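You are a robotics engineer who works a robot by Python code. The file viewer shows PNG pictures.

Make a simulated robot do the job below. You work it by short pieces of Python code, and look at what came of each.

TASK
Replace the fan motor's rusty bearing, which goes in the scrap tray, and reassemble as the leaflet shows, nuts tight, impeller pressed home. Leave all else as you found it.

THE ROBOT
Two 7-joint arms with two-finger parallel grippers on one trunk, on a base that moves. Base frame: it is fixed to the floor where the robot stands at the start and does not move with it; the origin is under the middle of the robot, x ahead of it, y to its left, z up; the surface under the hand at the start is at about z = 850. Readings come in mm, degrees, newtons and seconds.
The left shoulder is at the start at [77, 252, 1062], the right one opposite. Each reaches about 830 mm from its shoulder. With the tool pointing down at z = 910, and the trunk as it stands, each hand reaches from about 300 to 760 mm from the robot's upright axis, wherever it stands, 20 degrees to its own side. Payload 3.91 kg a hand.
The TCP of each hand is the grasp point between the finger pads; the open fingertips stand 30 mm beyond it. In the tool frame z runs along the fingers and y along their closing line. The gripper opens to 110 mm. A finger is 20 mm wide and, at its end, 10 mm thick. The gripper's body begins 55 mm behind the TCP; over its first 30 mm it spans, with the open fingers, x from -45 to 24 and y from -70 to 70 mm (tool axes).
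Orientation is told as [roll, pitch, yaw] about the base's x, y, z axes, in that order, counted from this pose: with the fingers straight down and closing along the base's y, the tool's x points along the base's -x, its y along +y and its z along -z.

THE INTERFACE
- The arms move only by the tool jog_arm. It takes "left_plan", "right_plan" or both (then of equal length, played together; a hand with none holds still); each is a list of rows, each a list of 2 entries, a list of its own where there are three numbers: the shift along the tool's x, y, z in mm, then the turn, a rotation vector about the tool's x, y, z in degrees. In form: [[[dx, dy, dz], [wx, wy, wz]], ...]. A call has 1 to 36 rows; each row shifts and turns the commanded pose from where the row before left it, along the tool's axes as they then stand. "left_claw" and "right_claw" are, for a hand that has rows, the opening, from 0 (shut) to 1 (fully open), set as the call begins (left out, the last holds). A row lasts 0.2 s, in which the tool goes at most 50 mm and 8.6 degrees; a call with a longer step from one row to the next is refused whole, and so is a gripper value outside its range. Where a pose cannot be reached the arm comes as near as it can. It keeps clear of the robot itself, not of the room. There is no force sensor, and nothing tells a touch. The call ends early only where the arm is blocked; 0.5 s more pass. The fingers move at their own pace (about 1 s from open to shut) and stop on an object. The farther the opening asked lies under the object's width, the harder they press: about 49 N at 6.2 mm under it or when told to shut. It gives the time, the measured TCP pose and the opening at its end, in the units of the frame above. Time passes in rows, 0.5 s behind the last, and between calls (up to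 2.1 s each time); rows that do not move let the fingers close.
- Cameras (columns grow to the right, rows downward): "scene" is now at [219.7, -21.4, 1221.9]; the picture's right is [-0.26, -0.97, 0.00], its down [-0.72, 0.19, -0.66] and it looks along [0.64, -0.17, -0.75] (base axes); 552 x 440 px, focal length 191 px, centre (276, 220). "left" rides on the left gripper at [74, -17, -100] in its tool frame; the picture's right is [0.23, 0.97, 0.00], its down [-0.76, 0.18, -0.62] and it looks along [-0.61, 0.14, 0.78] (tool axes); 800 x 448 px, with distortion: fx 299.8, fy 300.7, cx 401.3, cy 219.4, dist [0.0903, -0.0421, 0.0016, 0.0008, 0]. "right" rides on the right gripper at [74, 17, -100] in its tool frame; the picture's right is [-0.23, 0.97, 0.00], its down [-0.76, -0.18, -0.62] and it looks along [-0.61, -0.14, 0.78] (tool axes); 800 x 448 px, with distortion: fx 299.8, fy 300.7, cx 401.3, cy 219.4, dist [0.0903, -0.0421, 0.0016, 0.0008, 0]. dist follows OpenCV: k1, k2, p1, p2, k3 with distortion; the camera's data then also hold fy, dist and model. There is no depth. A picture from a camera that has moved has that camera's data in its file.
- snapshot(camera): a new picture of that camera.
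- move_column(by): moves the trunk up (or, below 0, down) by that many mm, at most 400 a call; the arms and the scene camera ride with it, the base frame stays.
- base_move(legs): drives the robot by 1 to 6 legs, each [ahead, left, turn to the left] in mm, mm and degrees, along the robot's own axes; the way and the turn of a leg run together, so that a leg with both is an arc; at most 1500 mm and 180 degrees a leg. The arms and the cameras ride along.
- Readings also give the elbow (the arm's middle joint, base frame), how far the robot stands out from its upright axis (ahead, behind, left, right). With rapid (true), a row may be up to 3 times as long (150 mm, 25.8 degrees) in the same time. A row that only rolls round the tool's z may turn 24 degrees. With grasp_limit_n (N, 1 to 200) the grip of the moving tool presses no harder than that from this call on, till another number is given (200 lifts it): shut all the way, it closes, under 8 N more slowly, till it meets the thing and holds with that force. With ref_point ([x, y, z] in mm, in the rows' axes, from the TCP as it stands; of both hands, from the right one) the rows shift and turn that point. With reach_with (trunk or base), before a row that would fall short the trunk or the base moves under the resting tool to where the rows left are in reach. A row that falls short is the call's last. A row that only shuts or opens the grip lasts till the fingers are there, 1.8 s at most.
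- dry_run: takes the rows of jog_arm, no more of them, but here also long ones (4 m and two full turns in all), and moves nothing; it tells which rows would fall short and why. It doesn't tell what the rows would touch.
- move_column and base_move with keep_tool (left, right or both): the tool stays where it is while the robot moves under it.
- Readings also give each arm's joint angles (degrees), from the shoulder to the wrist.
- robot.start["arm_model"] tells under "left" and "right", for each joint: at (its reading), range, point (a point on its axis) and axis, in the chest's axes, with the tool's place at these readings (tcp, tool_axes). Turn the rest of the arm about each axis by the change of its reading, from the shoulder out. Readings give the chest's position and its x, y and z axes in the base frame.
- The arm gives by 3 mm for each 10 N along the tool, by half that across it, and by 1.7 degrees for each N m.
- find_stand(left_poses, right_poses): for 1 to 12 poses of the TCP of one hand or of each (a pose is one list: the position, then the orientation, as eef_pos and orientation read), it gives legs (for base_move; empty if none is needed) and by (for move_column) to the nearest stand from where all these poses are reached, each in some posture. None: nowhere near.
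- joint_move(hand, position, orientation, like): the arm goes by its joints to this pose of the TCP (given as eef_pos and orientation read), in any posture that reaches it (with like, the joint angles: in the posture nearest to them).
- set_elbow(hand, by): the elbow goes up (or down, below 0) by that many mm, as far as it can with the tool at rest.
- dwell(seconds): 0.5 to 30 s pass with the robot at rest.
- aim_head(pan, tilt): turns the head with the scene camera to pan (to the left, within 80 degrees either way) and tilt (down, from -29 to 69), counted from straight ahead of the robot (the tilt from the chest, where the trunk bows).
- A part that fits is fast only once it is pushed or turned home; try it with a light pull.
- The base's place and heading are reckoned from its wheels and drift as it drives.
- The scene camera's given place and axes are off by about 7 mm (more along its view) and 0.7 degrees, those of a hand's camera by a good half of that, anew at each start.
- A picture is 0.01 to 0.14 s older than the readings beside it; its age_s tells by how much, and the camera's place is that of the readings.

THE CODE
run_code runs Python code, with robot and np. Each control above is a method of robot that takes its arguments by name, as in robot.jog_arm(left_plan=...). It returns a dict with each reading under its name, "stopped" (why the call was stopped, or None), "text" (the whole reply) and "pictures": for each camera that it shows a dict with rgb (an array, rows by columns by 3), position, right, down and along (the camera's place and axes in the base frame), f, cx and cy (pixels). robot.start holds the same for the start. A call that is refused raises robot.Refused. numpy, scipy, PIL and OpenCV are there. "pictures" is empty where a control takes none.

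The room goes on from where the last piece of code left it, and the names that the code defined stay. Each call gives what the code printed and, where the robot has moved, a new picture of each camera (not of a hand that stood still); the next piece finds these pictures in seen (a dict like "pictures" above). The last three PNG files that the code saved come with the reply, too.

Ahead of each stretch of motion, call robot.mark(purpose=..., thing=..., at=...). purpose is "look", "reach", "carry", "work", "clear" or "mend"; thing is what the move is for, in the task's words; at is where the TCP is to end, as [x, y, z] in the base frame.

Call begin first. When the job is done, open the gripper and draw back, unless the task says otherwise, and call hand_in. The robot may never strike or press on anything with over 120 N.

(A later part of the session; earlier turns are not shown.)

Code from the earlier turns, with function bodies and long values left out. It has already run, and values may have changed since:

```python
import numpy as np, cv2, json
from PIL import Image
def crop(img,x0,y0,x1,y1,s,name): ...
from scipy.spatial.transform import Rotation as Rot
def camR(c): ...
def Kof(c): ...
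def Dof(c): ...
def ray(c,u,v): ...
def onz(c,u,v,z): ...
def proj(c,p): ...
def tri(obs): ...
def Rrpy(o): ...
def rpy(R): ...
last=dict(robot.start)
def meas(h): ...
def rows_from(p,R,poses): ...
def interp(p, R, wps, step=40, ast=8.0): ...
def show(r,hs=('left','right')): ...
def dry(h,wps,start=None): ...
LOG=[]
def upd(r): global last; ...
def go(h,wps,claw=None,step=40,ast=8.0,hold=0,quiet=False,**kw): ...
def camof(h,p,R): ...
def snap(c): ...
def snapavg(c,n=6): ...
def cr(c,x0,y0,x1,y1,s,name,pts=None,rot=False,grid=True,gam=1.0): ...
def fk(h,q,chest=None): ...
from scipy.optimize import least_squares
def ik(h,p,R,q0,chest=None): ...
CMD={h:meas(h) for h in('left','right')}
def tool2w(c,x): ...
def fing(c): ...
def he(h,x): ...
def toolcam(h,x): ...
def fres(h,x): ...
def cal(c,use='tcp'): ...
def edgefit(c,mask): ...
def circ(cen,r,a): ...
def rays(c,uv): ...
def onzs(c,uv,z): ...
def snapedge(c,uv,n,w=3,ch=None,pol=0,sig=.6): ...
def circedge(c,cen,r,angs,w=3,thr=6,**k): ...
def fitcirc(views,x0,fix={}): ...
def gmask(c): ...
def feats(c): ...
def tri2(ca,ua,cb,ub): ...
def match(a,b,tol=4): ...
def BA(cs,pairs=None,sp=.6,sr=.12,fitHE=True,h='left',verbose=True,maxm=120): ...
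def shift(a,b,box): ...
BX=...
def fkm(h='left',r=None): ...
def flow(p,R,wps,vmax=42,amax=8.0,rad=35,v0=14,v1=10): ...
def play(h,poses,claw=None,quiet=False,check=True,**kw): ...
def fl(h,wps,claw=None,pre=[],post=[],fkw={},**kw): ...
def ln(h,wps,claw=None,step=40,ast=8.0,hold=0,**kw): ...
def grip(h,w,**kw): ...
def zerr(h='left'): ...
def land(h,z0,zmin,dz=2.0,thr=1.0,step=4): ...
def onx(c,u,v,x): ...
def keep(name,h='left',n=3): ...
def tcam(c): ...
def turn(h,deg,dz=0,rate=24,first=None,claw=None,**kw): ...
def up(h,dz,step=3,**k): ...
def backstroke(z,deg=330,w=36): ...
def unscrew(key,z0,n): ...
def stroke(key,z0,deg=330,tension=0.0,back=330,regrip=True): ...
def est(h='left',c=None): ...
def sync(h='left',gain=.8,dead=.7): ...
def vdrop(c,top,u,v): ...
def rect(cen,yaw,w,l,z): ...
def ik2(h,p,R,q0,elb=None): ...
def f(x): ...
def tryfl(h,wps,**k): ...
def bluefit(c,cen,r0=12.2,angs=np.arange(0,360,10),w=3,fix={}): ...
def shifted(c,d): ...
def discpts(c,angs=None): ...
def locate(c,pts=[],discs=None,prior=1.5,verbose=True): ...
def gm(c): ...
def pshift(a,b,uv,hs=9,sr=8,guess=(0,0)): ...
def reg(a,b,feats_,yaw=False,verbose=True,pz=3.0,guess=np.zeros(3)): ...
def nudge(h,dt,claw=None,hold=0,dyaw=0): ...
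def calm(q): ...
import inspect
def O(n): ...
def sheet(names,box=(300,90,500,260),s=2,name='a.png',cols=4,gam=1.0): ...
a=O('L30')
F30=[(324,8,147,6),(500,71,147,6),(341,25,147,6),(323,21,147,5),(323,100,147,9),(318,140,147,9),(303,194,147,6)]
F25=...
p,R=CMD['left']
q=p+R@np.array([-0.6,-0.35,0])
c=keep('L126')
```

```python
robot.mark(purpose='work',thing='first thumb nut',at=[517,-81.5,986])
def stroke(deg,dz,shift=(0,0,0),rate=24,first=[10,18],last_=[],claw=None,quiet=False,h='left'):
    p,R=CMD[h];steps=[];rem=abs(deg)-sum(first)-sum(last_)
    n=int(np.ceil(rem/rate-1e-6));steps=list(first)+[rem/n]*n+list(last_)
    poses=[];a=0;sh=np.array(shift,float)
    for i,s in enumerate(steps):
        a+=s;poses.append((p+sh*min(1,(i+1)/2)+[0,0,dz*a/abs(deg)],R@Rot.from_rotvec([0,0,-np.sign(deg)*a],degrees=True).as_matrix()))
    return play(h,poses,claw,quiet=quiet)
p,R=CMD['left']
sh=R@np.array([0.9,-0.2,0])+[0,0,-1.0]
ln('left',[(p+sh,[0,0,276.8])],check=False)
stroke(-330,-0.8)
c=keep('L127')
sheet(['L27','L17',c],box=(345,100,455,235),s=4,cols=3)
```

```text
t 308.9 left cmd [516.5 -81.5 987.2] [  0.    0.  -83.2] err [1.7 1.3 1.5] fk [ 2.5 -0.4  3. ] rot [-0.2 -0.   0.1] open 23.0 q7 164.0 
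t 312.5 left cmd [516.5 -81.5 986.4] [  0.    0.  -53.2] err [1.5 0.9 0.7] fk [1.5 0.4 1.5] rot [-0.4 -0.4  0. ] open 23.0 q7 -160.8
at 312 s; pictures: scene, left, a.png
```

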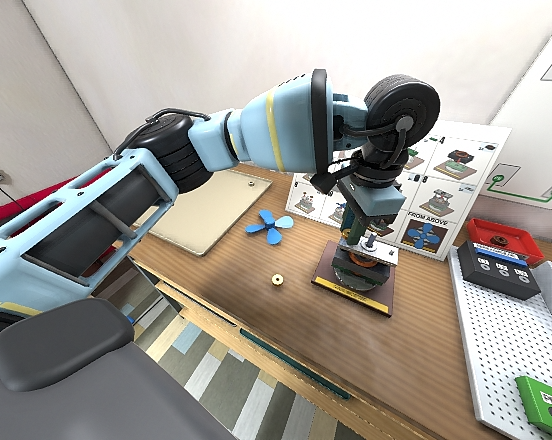

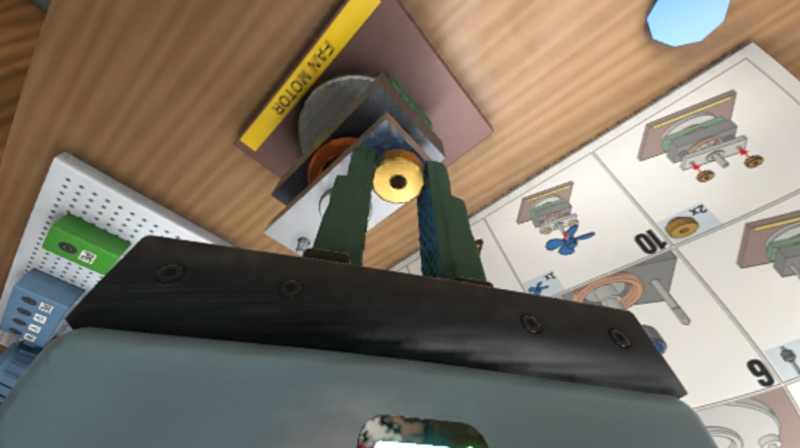

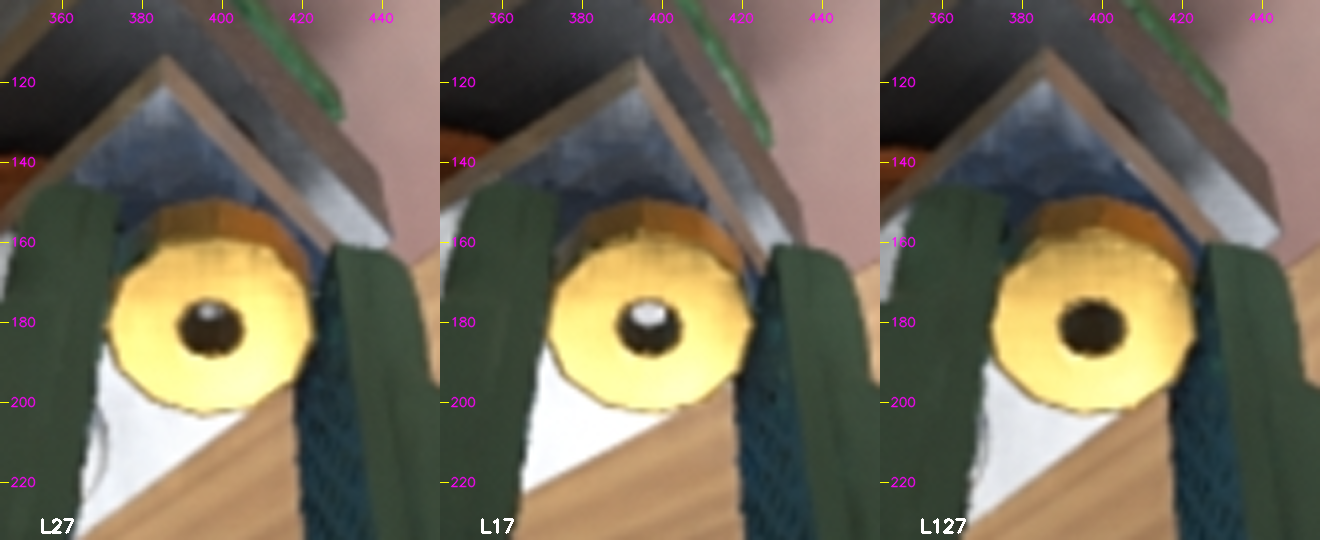

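```python
Image.fromarray(O('L27')['rgb']).save('b.png')
F27=[(236,140,130,7),(492,132,130,7),(243,137,130,5),(253,151,130,5),(290,100,130,9),(320,62,130,9),(752,47,138,8)]
d=reg(O('L27'),c,F27,yaw=True)
dn=reg(O('L27'),c,[(397,181,21,17)],pz=.5)
sheet(['L27','L23','L17',c],box=(380,165,415,200),s=11,cols=4,gam=.6)
for r in LOG[-60:]: pass
```

```text
L27 -> L127 shift [ 1.58  0.94 -0.36 -0.  ] res px [0.2 0.7 0.2 0.3 0.2 0.6 0.4] q [0.99 0.98 0.99 1.   0.98 0.96 0.99]
L27 -> L127 shift [ 0.13  0.07 -0.   -0.  ] res px [0.] q [0.92]
at 312 s; pictures: b.png, a.png
```

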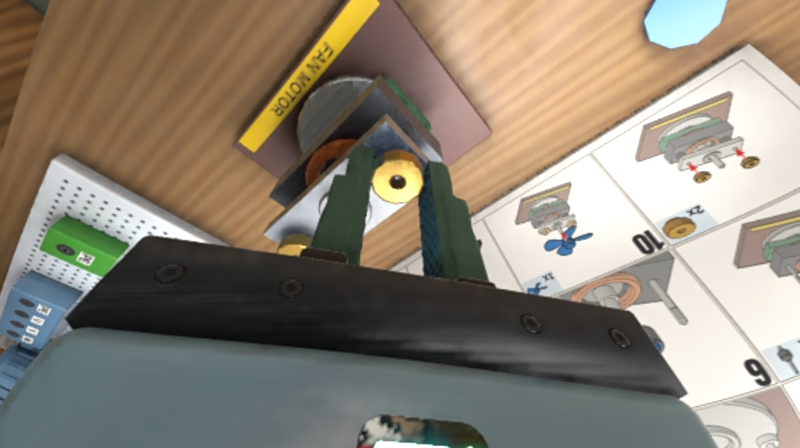

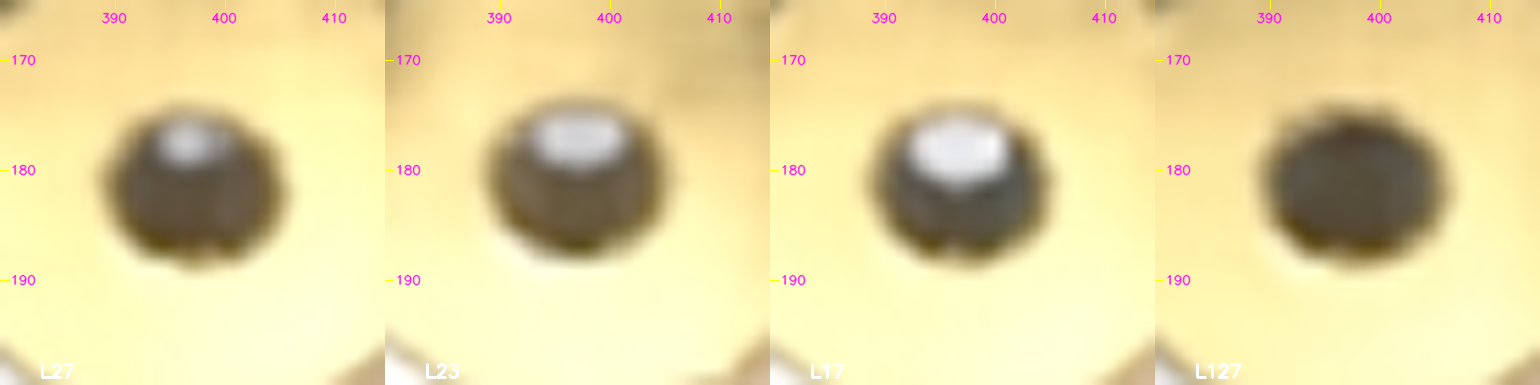

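```python
z0=(meas('left')[0][2],fkm('left')[0][2])
up('left',4.0,step=2)
c2=keep('L128')
d=reg(c,c2,F27,yaw=True); print(z0,meas('left')[0][2],fkm('left')[0][2])
sheet([c,c2],box=(345,100,455,235),s=4,cols=2)
```

```text
t 313.0 left cmd [516.5 -81.5 990.4] [  0.    0.  -53.2] err [ 1.6  0.9 -3.3] fk [ 2.   0.7 -2.1] rot [-0.3 -0.4  0. ] open 23.0 q7 -160.8 
L127 -> L128 shift [-0.09 -0.05 -0.02 -0.07] res px [0.1 0.  0.1 0.1 0.1 0.1 0.1] q [0.99 1.   1.   1.   0.98 0.97 0.99]
(np.float64(987.1), np.float64(987.8966486679566)) 987.1 988.2969763775715
at 313 s; pictures: scene, a.png
```

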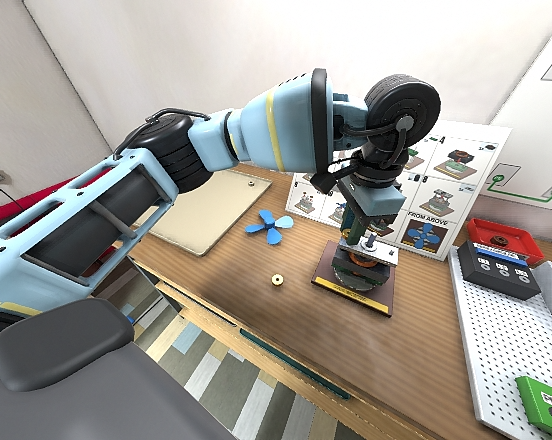

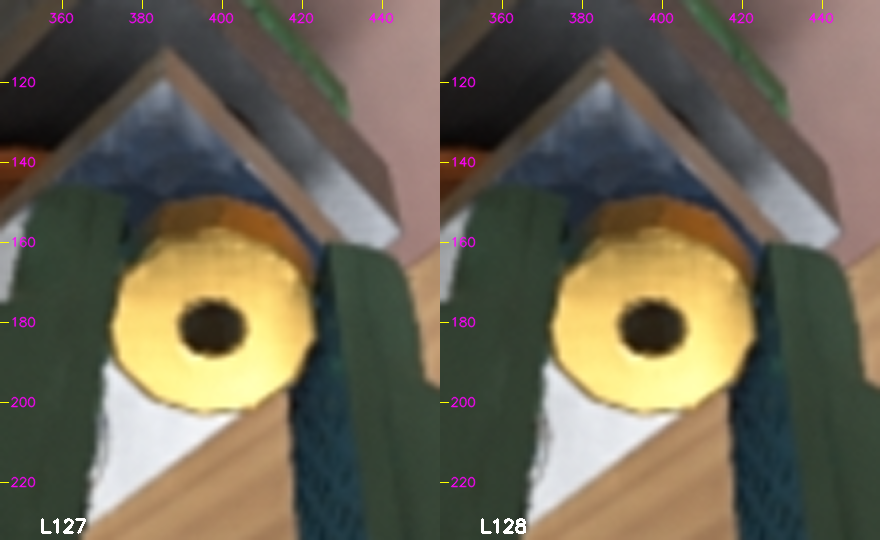

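```python
def rewind(z,deg=330,w=36,xy=None):
    p,R=CMD['left'];xy=p[:2] if xy is None else xy
    ln('left',[([xy[0],xy[1],z],rpy(R))],claw=w,step=6,hold=1,check=False,quiet=True)
    stroke(deg,0,first=[14],quiet=True);grip('left',0)
rewind(986.8,xy=[516.9,-81.2])
c=keep('L129')
stroke(-330,-0.8)
c2=keep('L130')
d=reg(O('L27'),c2,F27,yaw=True)
sheet([c,'L27','L17',c2],box=(355,135,440,215),s=4.5 if False else 4,cols=4,gam=.7)
```

```text
t 317.7 left cmd [516.9 -81.2 986.8] [  0.    0.  -83.2] err [0.6 1.5 0.5] fk [2.5 1.7 0.6] rot [0.  0.  0.2] open 24.5 q7 165.9 
t 321.2 left cmd [516.9 -81.2 986. ] [  0.    0.  -53.2] err [0.8 2.  1.3] fk [1.8 1.1 0.1] rot [-0.1  0.1  0.4] open 24.5 q7 -160.4 
L27 -> L130 shift [-1.18  0.63 -2.91  0.32] res px [0.1 0.1 0.1 0.2 0.1 0.1 0.1] q [0.99 0.99 0.99 1.   0.95 0.99 0.99]
at 321 s; pictures: scene, a.png
```

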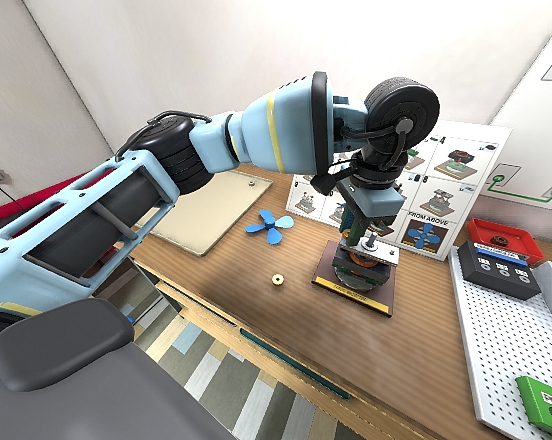

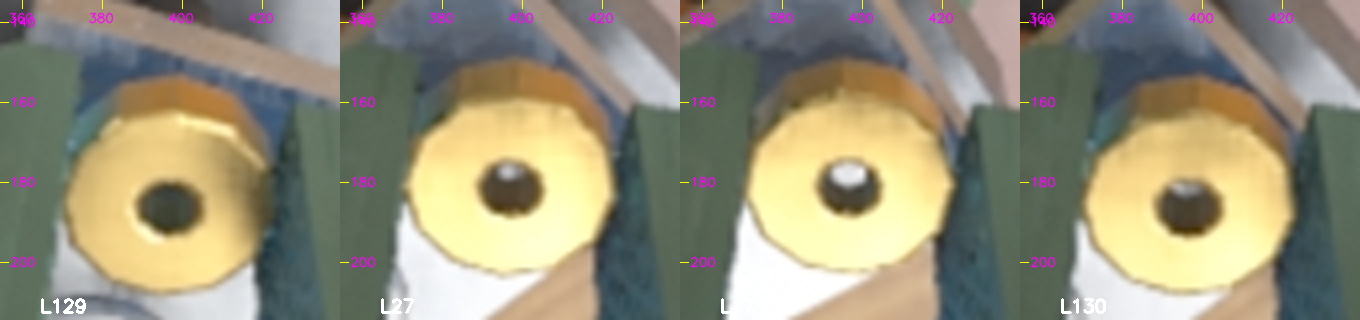

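```python
rewind(987.8,xy=[516.9,-82.0])
c=keep('L131')
stroke(-330,-0.8)
c2=keep('L132')
d=reg(O('L27'),c2,F27,yaw=True)
sheet([c,'L27','L17',c2],box=(355,135,440,215),s=4,cols=4,gam=.7)
```

```text
t 325.6 left cmd [516.9 -82.  987.8] [  0.    0.  -83.2] err [1.7 1.6 0.1] fk [2.1 1.6 0.3] rot [-0.2 -0.   0.3] open 24.1 q7 165.7 
t 329.1 left cmd [516.9 -82.  987. ] [  0.    0.  -53.2] err [ 1.8  2.2 -0.4] fk [1.1 1.4 0.2] rot [ 0.1  0.1 -0. ] open 24.1 q7 -160.7 
L27 -> L132 shift [-0.57  0.6  -1.96  0.21] res px [0.1 0.  0.1 0.2 0.1 0.2 0. ] q [0.99 0.99 0.99 0.99 0.97 0.98 0.99]
at 329 s; pictures: scene, a.png
```

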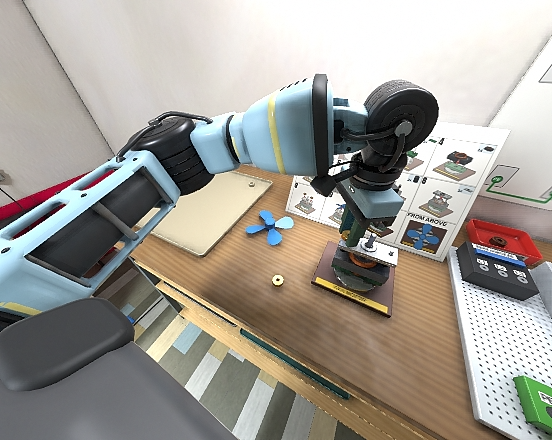

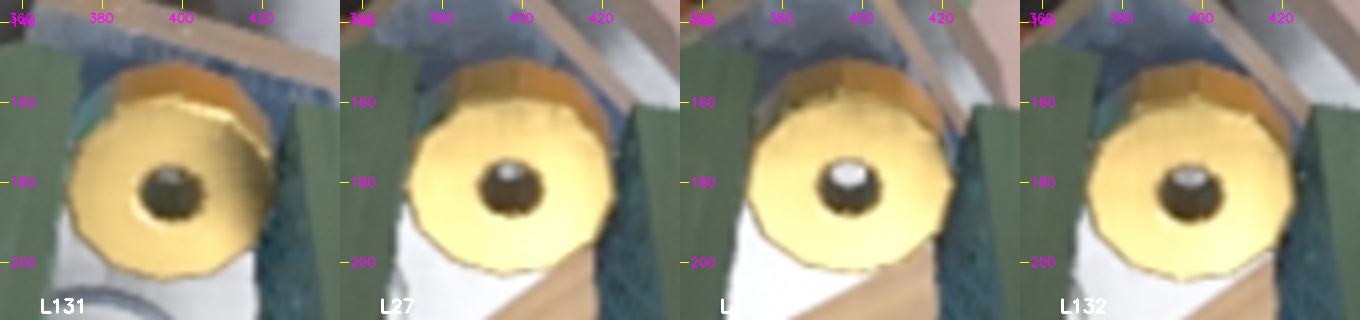

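```python
def spot(o,show=False):
    im=o['rgb'].astype(float); x0,y0=380,165
    sub=cv2.resize(im[y0:y0+36,x0:x0+36],None,fx=10,fy=10,interpolation=cv2.INTER_CUBIC)
    yel=sub[...,0]-sub[...,2]; lum=sub.mean(2)
    # hole = not (bright and yellow)
    m=((yel<0.55*np.median(yel))|(lum<0.6*np.median(lum))).astype(np.uint8)
    n,l,st,ce=cv2.connectedComponentsWithStats(m);k=1+np.argmax(st[1:,4]);cx,cy=ce[k]
    col=sub[:,int(cx)-15:int(cx)+15].mean(1); L=col.mean(1); B=col[:,2]
    top=st[k,1];bot=top+st[k,3]
    seg=B[top:bot-25];i=np.argmax(seg);lo=seg[i:].min();th=(seg[i]+lo)/2;j=i+np.argmax(seg[i:]<th)
    # lower rim
    i2=top+j+np.argmin(L[top+j:bot]);hi=L[bot+10:bot+30].mean();r=i2+np.argmax(L[i2:]>(L[i2]+hi)/2)
    return round(x0+cx/10-.45,1),round(y0+r/10-.45,1),round((r-top-j)/10,2),round(seg[i]-lo)
for n in ['L16','L17','L18','L22','L23','L27','L130','L131','L132','L34','L35','L36']: print(n,spot(O(n)))
# turn history of the unscrewing
```

```text
L16 (np.float64(394.4), np.float64(188.2), np.float64(7.6), 222)
L17 (np.float64(396.8), np.float64(188.5), np.float64(7.5), 210)
L18 (np.float64(396.6), np.float64(188.4), np.float64(7.3), 239)
L22 (np.float64(398.3), np.float64(188.4), np.float64(8.4), 182)
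L23 (np.float64(397.1), np.float64(188.2), np.float64(8.8), 175)
L27 (np.float64(397.2), np.float64(188.8), np.float64(9.5), 143)
L130 (np.float64(396.8), np.float64(193.9), np.float64(10.3), 100)
L131 (np.float64(397.6), np.float64(190.0), np.float64(9.5), 70)
L132 (np.float64(397.1), np.float64(190.4), np.float64(9.2), 135)
L34 (np.float64(397.5), np.float64(170.5), np.float64(4.9), 86)
L35 (np.float64(396.9), np.float64(188.9), np.float64(7.8), 200)
L36 (np.float64(397.6), np.float64(188.2), np.float64(8.0), 113)
at 329 s; pictures: none, as the robot has not moved
```

```python
rewind(987.5)
c=keep('L133')
stroke(-330,-0.8,last_=[16,10])
c2=keep('L134')
d=reg(O('L27'),c2,F27,yaw=True); print(spot(c),spot(c2))
sheet([c,'L132','L17',c2],box=(355,135,440,215),s=4,cols=4,gam=.7)
```

```text
t 333.8 left cmd [516.9 -82.  987.5] [  0.    0.  -83.2] err [ 0.7  1.1 -1.6] fk [ 1.2  0.9 -2.2] rot [ 0.1 -0.3  0.1] open 22.8 q7 166.0 
t 337.9 left cmd [516.9 -82.  986.7] [  0.    0.  -53.2] err [ 2.4  1.9 -1.1] fk [ 1.9  0.6 -2.1] rot [0.  0.1 0.1] open 22.8 q7 -160.6 
L27 -> L134 shift [-0.46  0.58 -3.9   0.01] res px [0.1 0.2 0.  0.  0.1 0.1 0.1] q [0.99 0.98 0.99 1.   0.96 0.96 0.99]
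(np.float64(397.7), np.float64(191.2), np.float64(9.1), 173) (np.float64(397.1), np.float64(191.4), np.float64(8.1), 245)
at 338 s; pictures: scene, a.png
```

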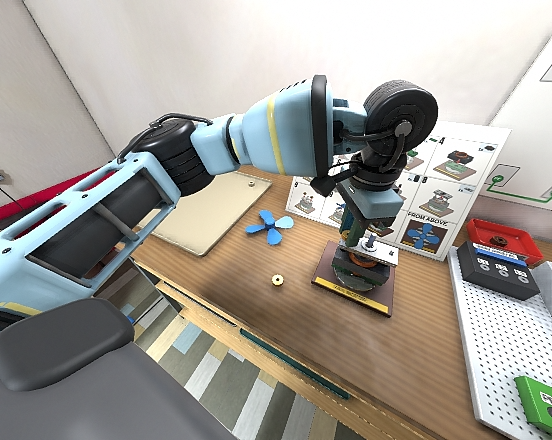

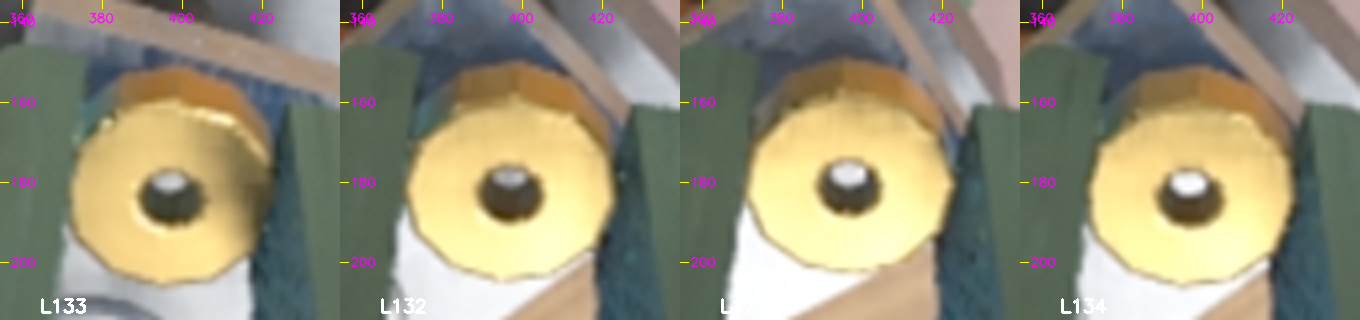

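```python
def polyang(o):
    t=tcam(o);im=o['rgb'].astype(float)
    cx,rim,_,_=spot(o);cen=onz(t,cx,rim-7.2,21)
    an=np.r_[np.arange(115,246,1.5)]   # near side of the top face
    P=circ(cen,12.4,an);uv=proj(t,P);uv2=proj(t,circ(cen,13.4,an));n=uv2-uv;n/=np.linalg.norm(n,axis=1)[:,None]
    e,s=snapedge(t,uv,n,3);X=onzs(t,e,21)[:,:2]-cen[:2];r=np.linalg.norm(X,axis=1);a=np.arctan2(X[:,1],X[:,0])
    A=np.c_[np.ones(len(a)),np.cos(a),np.sin(a),np.cos(12*a),np.sin(12*a)]
    w=least_squares(lambda x:A@x-r,[12.4,0,0,0,0],loss='soft_l1',f_scale=.1).x
    return round(np.degrees(np.arctan2(w[4],w[3]))/12,1),round(np.hypot(w[3],w[4]),2)
for n in ['L16','L17','L22','L23','L127','L130','L131','L132','L133','L134','L35']: print(n,polyang(O(n)))
rewind(989.3,deg=330)
c=keep('L135');print(spot(c),polyang(c))
stroke(-120,-0.3,last_=[16,10])
c2=keep('L136');print(spot(c2),polyang(c2))
sheet([c,c2],box=(355,135,440,215),s=5,cols=2,gam=.7)
```

```text
L16 (np.float64(13.5), np.float64(0.18))
L17 (np.float64(13.0), np.float64(0.09))
L22 (np.float64(12.6), np.float64(0.14))
L23 (np.float64(13.2), np.float64(0.08))
L127 (np.float64(-8.6), np.float64(0.07))
L130 (np.float64(-3.4), np.float64(0.14))
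L131 (np.float64(13.8), np.float64(0.09))
L132 (np.float64(-6.8), np.float64(0.19))
L133 (np.float64(5.9), np.float64(0.5))
L134 (np.float64(-14.4), np.float64(0.23))
L35 (np.float64(-13.1), np.float64(0.13))
t 343.3 left cmd [516.9 -82.  989.3] [  0.    0.  -83.2] err [ 1.9  3.2 -1.9] fk [ 1.8  1.2 -2.3] rot [-0.1 -0.3  0.3] open 24.6 q7 166.4 
(np.float64(397.4), np.float64(189.0), np.float64(8.2), 164) (np.float64(-1.5), np.float64(0.1))
t 345.3 left cmd [516.9 -82.  989. ] [  0.    0.  156.8] err [ 2.1  2.8 -1.9] fk [ 1.3  1.8 -1.9] rot [-0.1 -0.1  0.2] open 24.5 q7 48.2 
(np.float64(396.9), np.float64(187.4), np.float64(6.7), 39) (np.float64(-6.0), np.float64(0.11))
at 345 s; pictures: scene, left, a.png
```

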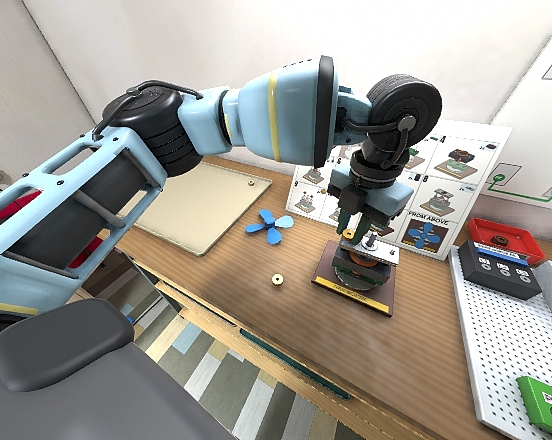

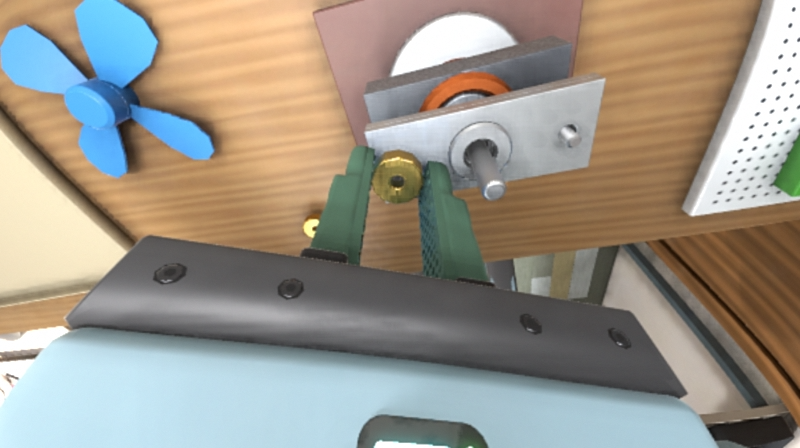

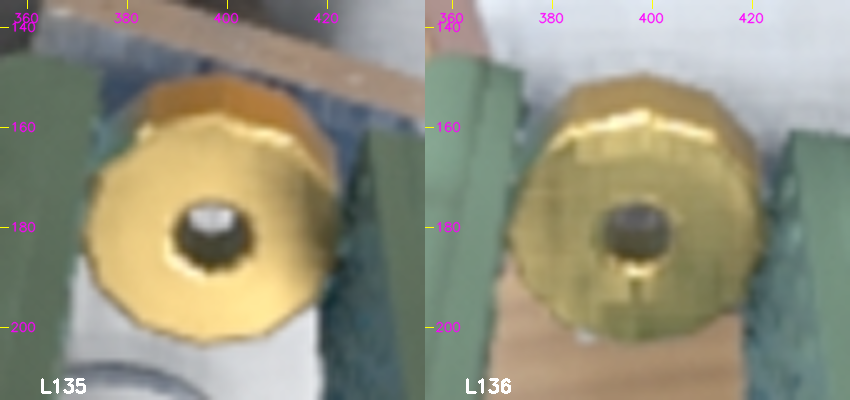

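```python
def lag(h='left'):
    m=meas(h);k=fkm(h);return Rot.from_matrix(m[1]@CMD[h][1].T).as_rotvec(degrees=True)[2],Rot.from_matrix(k[1]@CMD[h][1].T).as_rotvec(degrees=True)[2]
print(lag());pics=[c2]
w0=last['left_opening']
for i in range(3):
    stroke(-40,-0.1,first=[14],last_=[10])
    c=keep('L%d'%(137+i));pics.append(c);l=lag();print(l,spot(c))
    if l[0]>0.75 or abs(last['left_opening']-w0)>0.3: break
sheet(pics,box=(355,135,440,215),s=4,cols=4,gam=.7)
```

```text
(np.float64(0.19991263199801912), np.float64(0.13949115711938398))
t 346.4 left cmd [516.9 -82.  988.9] [  0.    0.  116.8] err [ 0.5  2.2 -2.6] fk [ 1.2  2.9 -0.6] rot [ 0.1 -0.2  0.8] open 23.0 q7 9.4 
(np.float64(0.7999991876811995), np.float64(0.8254305115946758)) (np.float64(396.9), np.float64(186.2), np.float64(5.9), 26)
at 346 s; pictures: scene, left, a.png
```

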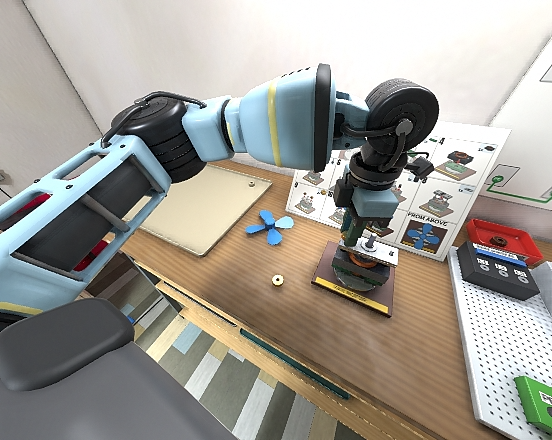

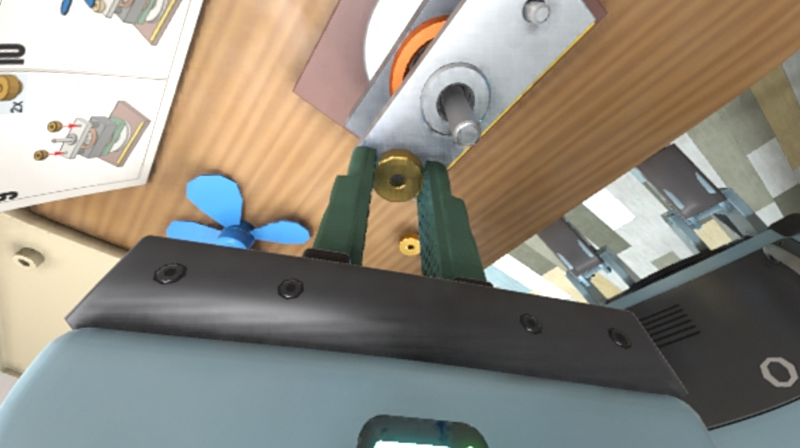

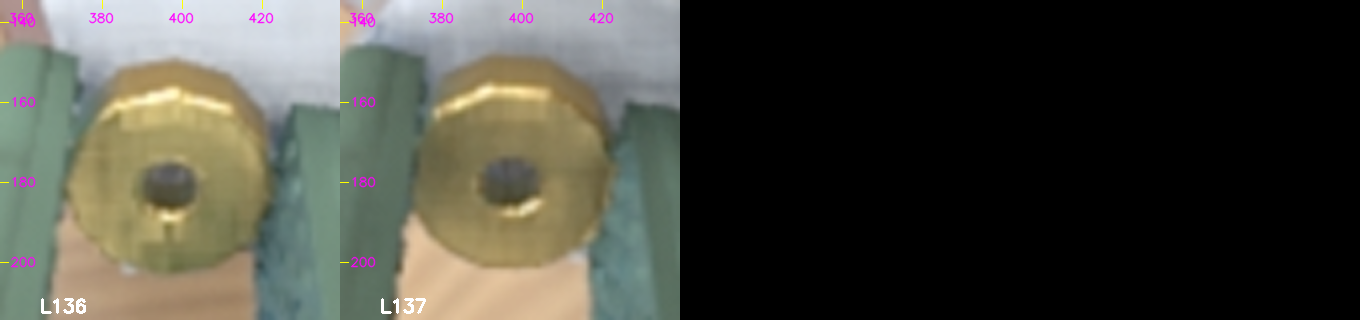

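```python
s0=snapavg('scene',4)
def topview(o,z=21,R_=17,s=10,world=True):
    t=tcam(o);cx,rim,_,_=spot(o);cen=onz(t,cx,rim-7.0,z)
    g=np.arange(-R_,R_,1/s);X,Y_=np.meshgrid(g,g)
    Rm=o['meas'][1]
    W=np.stack([-Y_,-X,0*X],-1).reshape(-1,3)   # up = base +x, left = base +y
    P=W@Rm; P[:,2]=0; P+=cen
    uv=proj(t,P).reshape(len(g),len(g),2).astype(np.float32)
    im=cv2.remap(o['rgb'],uv[...,0],uv[...,1],cv2.INTER_CUBIC);im=(255*(im/255.)**.7).astype(np.uint8)
    cv2.putText(im,o['name'],(5,20),0,.6,(255,0,255),2);return im
stroke(-24,0,first=[8],last_=[8])
c=keep('L138');print(lag())
Image.fromarray(np.hstack([topview(O(n)) for n in ['L136','L137','L138','L17']])).save('a.png')
sheet(['L136','L137','L138'],box=(355,135,440,215),s=5,cols=3,gam=.7,name='b.png')
print(onz(cal(O('L137')),293,91,857),onz(cal(O('L136')),314,12,857));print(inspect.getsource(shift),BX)
```

```text
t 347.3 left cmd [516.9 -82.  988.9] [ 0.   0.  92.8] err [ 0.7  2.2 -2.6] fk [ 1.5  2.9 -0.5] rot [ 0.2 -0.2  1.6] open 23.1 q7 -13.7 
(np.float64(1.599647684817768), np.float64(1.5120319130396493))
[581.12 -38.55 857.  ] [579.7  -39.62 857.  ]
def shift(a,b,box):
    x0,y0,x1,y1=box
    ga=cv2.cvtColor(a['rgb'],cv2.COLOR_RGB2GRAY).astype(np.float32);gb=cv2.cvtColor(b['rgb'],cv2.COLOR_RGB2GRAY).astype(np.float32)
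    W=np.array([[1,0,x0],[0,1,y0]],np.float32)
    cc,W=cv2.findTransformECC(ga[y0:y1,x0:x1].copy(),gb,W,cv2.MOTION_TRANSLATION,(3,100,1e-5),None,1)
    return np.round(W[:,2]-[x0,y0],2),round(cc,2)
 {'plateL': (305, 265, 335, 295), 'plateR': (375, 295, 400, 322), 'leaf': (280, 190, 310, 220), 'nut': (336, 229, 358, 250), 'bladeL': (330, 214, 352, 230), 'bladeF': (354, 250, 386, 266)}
at 347 s; pictures: scene, left, a.png, b.png
```

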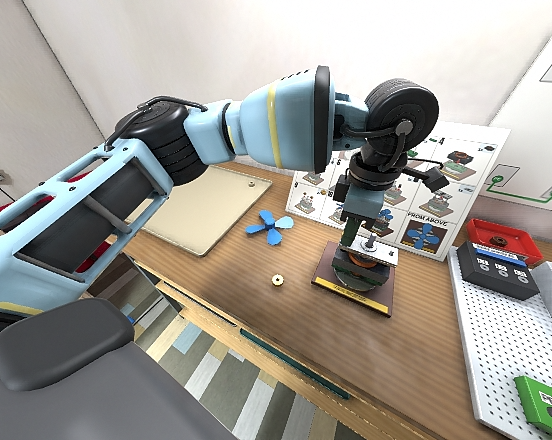

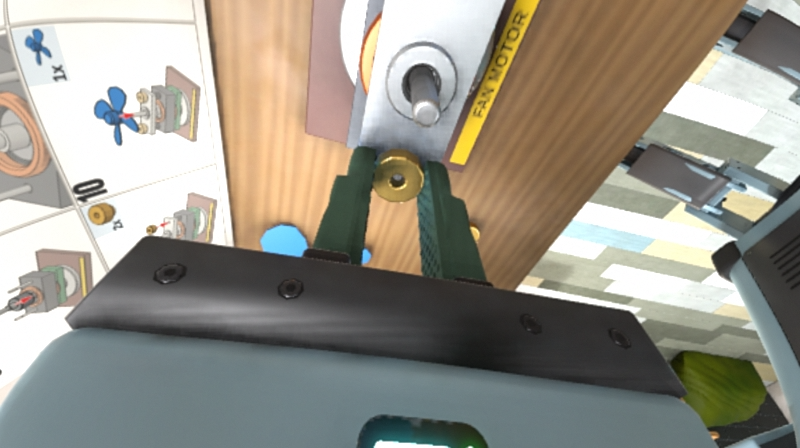

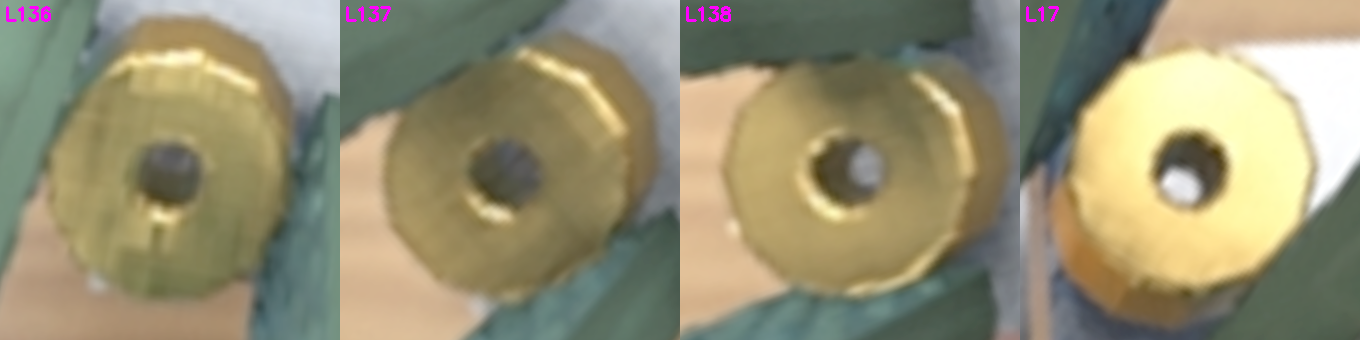

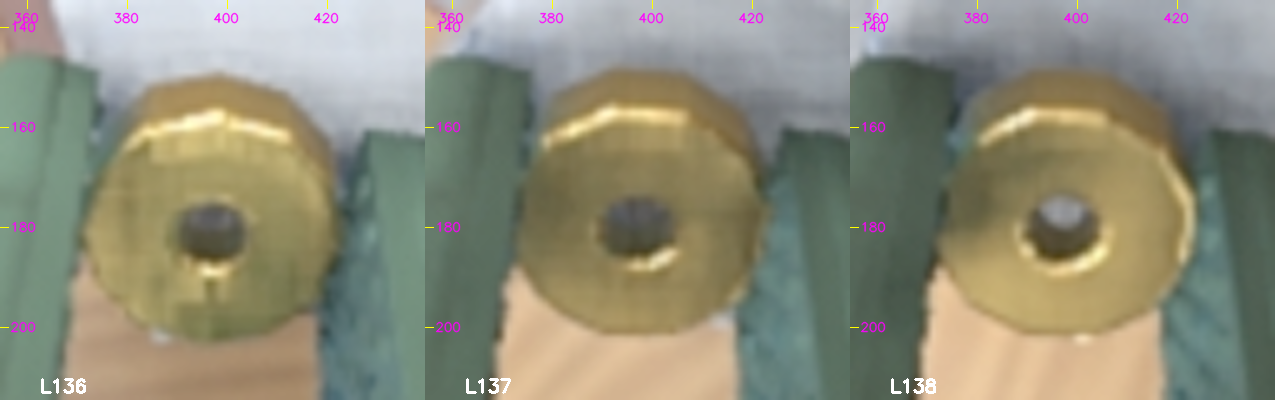

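```python
stroke(-14,0,first=[5],last_=[4])
c=keep('L139');print(lag())
sheet(['L137','L138','L139'],box=(355,135,440,215),s=5,cols=3,gam=.7,name='b.png')
s1=snapavg('scene',4)
for k in ['plateL','plateR','leaf']: print(k,shift(s0,s1,BX[k]))
```

```text
t 348.2 left cmd [516.9 -82.  988.9] [ 0.   0.  78.8] err [ 0.1  2.3 -2.3] fk [ 1.2  2.1 -0.9] rot [-0.1 -0.2  1.1] open 23.8 q7 -28.0 
(np.float64(1.1001731367454095), np.float64(1.1218066083401532))
plateL (array([-0.12, -0.05]), 0.99)
plateR (array([-0.16, -0.1 ]), 0.99)
leaf (array([-0.11, -0.02]), 0.99)
at 348 s; pictures: scene, left, b.png
```

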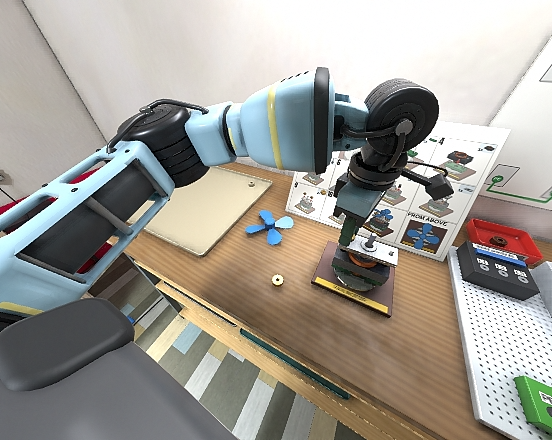

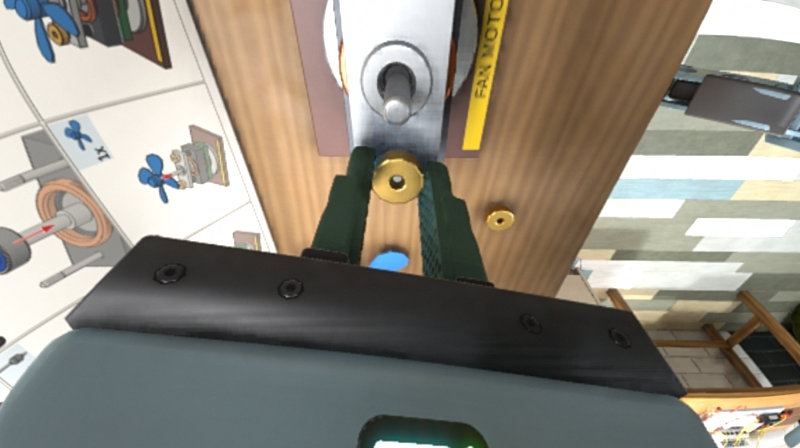

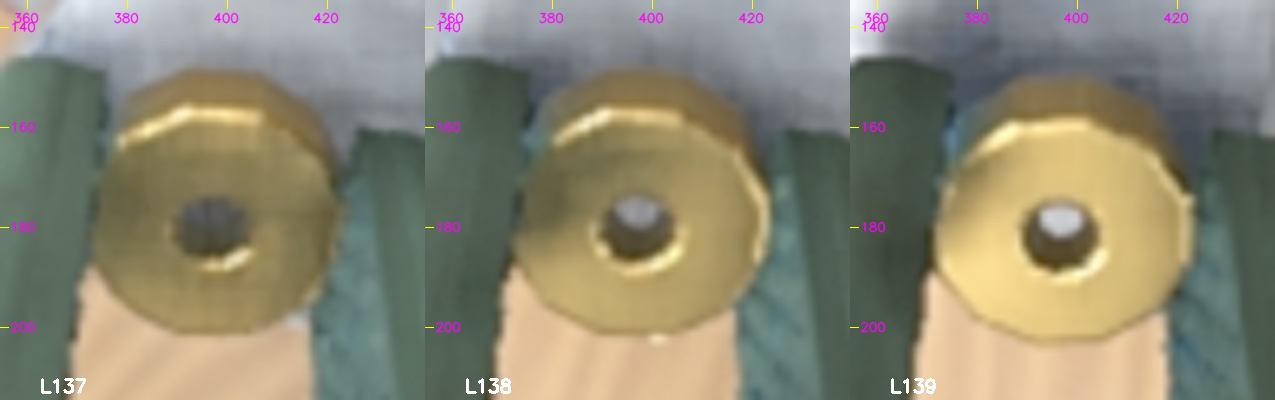

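```python
print(spot(c))
robot.mark(purpose='clear',thing='first thumb nut',at=[517,-82,1010])
grip('left',39)
c=keep('L140');print(spot(c))
sync('left')
robot.mark(purpose='reach',thing='second thumb nut',at=[415.8,20,882.5])
p=CMD['left'][0]
fl('left',[([p[0],p[1],1022],[0,0,79],18),([415.8,20,1000],[0,0,122],50),([415.8,20,930],[0,0,130],10),([415.8,20,901],[0,0,130])])
c=keep('L141')
d=reg(O('L33'),c,[(397,181,21,24)],guess=np.array([0,0,19.7]),pz=.5)
sheet(['L140','L40',c],box=(345,125,455,235),s=4,cols=3)
```

```text
(np.float64(396.4), np.float64(189.0), np.float64(7.3), 175)
t 348.9 left cmd [516.9 -82.  988.9] [ 0.   0.  78.8] err [-0.4  1.9 -2.4] fk [ 0.9  1.8 -0.4] rot [-0.  -0.1 -0. ] open 38.9 q7 -28.9 
(np.float64(395.6), np.float64(189.0), np.float64(6.8), 176)
sync [-1.5  0.5 -2.8] -> [-1.2  0.  -2.2]
t 351.5 left cmd [415.8  20.  901. ] [  0.   0. 130.] err [2.7 2.  0.6] fk [ 4.3  2.1 -0.3] rot [0.  0.  0.3] open 38.9 q7 32.1 
L33 -> L141 shift [-2.93  1.84 19.7  -0.  ] res px [0.] q [0.72]
at 352 s; pictures: scene, left, a.png
```

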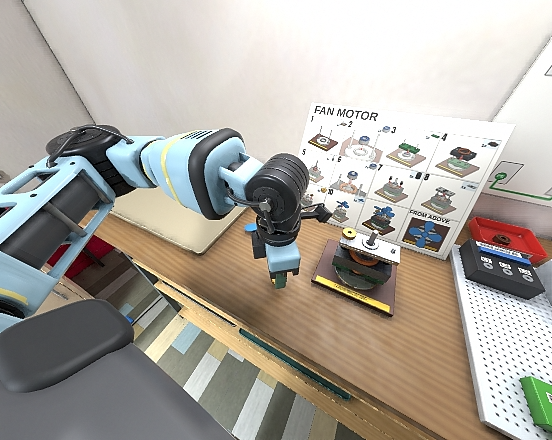

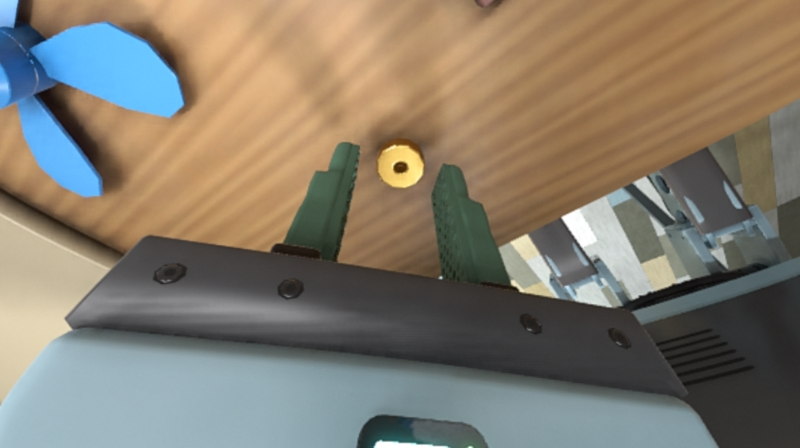

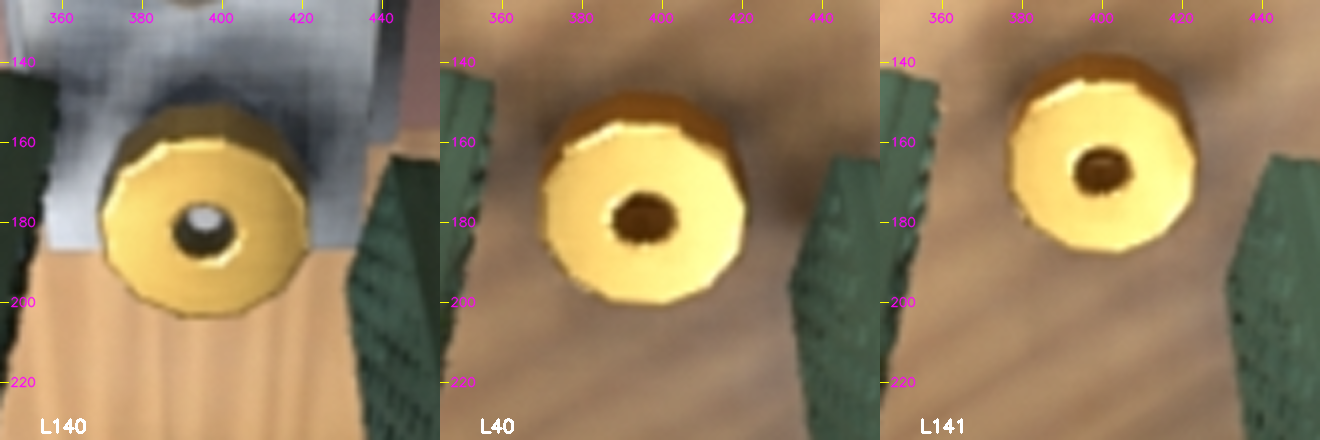

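```python
p,R=CMD['left'];q=p+R@np.array([d[0]*.85,d[1]*.85,0])
ln('left',[([q[0],q[1],882],[0,0,130],9)],check=False)
grip('left',0)
c=keep('L142')
d=reg(O('L39'),c,[(397,180,21,17)],pz=.5)
print(onz(tcam(c),*(np.array([spot(c)[0],spot(c)[1]-7])),21))
sheet(['L39','L124',c],box=(345,125,455,235),s=4,cols=3)
Image.fromarray(O('L37')['rgb']).save('b.png');Image.fromarray(O('L36')['rgb']).save('c.png')
```

```text
t 352.9 left cmd [413.   20.9 882. ] [  0.   0. 130.] err [ 3.2  1.6 -0.5] fk [3.3 2.  1.2] rot [0.  0.  0.2] open 38.9 q7 32.5 
t 353.5 left cmd [413.   20.9 882. ] [  0.   0. 130.] err [2.5 1.5 1. ] fk [3.2 2.3 1.8] rot [0.  0.  0.2] open 23.1 q7 32.5 
L39 -> L142 shift [0.62 0.25 0.   0.  ] res px [0.] q [0.96]
[ 1.41  0.51 21.  ]
at 354 s; pictures: scene, left, a.png, b.png, c.png
```

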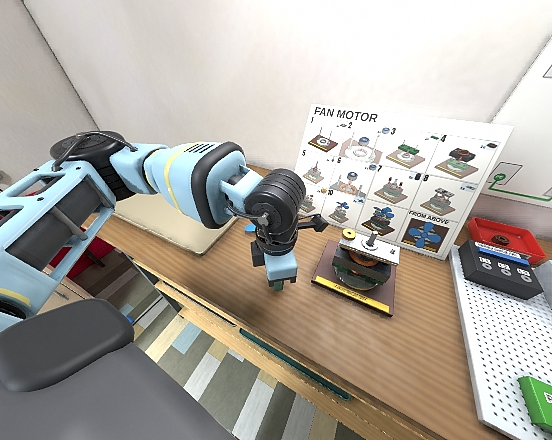

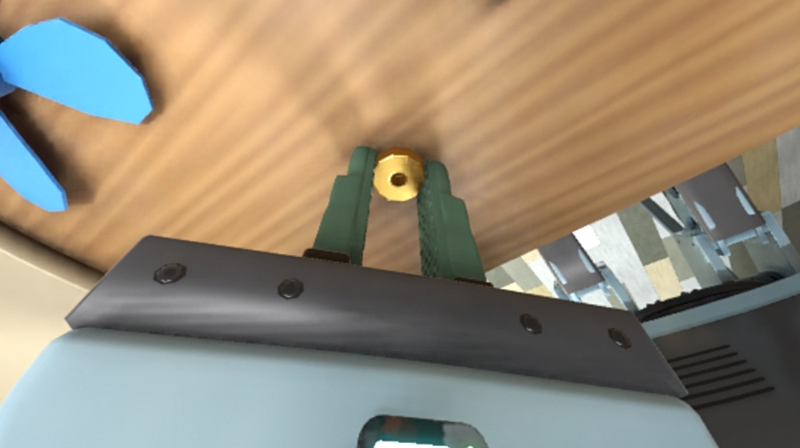

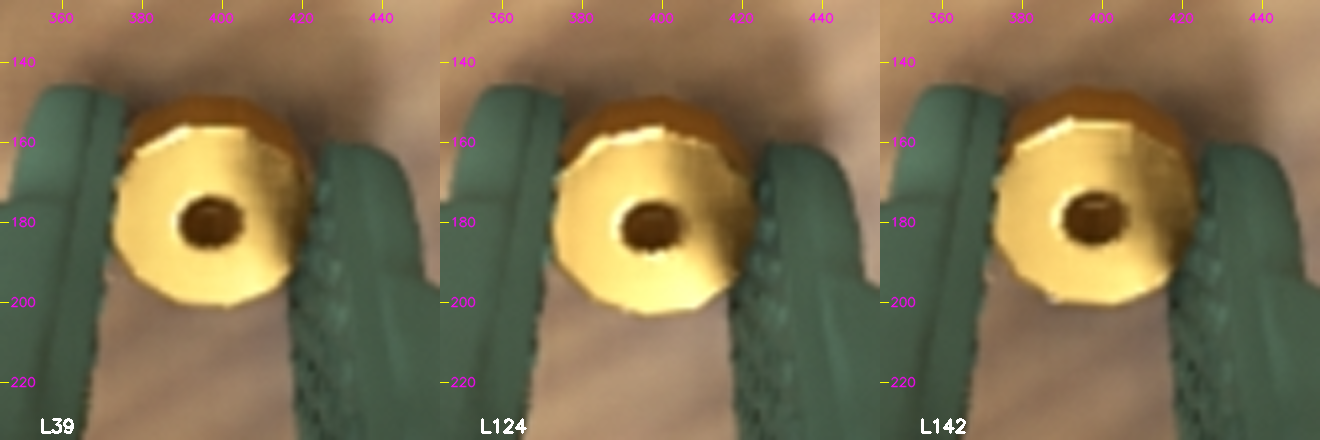

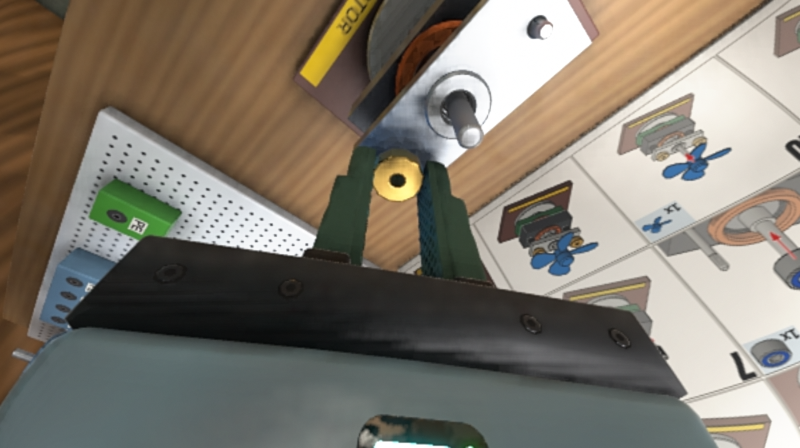

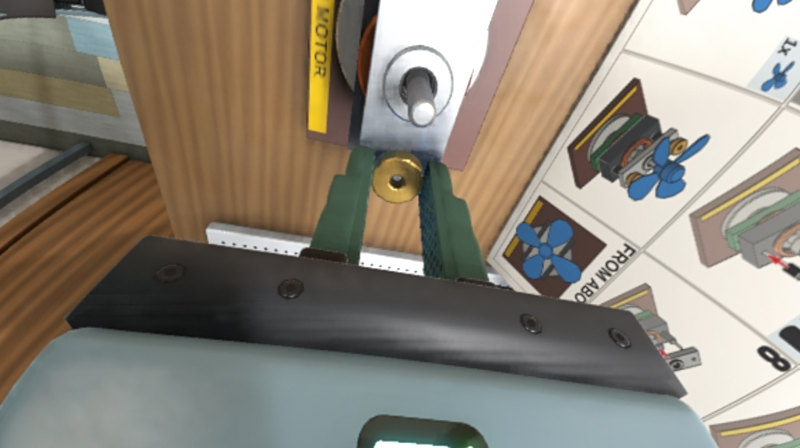

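```python
sync('left')
robot.mark(purpose='carry',thing='second thumb nut',at=[520.2,-161.6,989.5])
fl('left',[([416,19,945],[0,0,142],25),([450,-80,1030],[0,0,210],40),([520.2,-161.9,1022],[0,0,272.4],8),([520.2,-161.9,1003],[0,0,272.4])])
c=keep('L143');a=O('L36')
F36=[(308,138,131,6),(309,129,131,5),(326,132,131,5),(321,50,131,10),(323,22,131,9),(465,171,131,6),(208,226,125,7)]
d=reg(a,c,F36,yaw=True,guess=np.array([0,0,15.]))
sheet([a,c],box=(290,0,500,235),s=3,cols=2)
```

```text
sync [ 1.2  0.7 -0.3] -> [1.  0.6 0. ]
t 358.0 left cmd [ 520.2 -161.9 1003. ] [  0.    0.  -87.6] err [3.2 1.4 0.6] fk [2.3 1.2 0.9] rot [-0.2 -0.1  0.1] open 23.1 q7 161.8 
L36 -> L143 shift [ 2.1  -0.23 16.99 -0.04] res px [0.6 0.2 0.  0.2 0.1 0.3 0.2] q [0.92 0.98 1.   0.85 0.88 0.97 0.99]
at 358 s; pictures: scene, left, a.png
```

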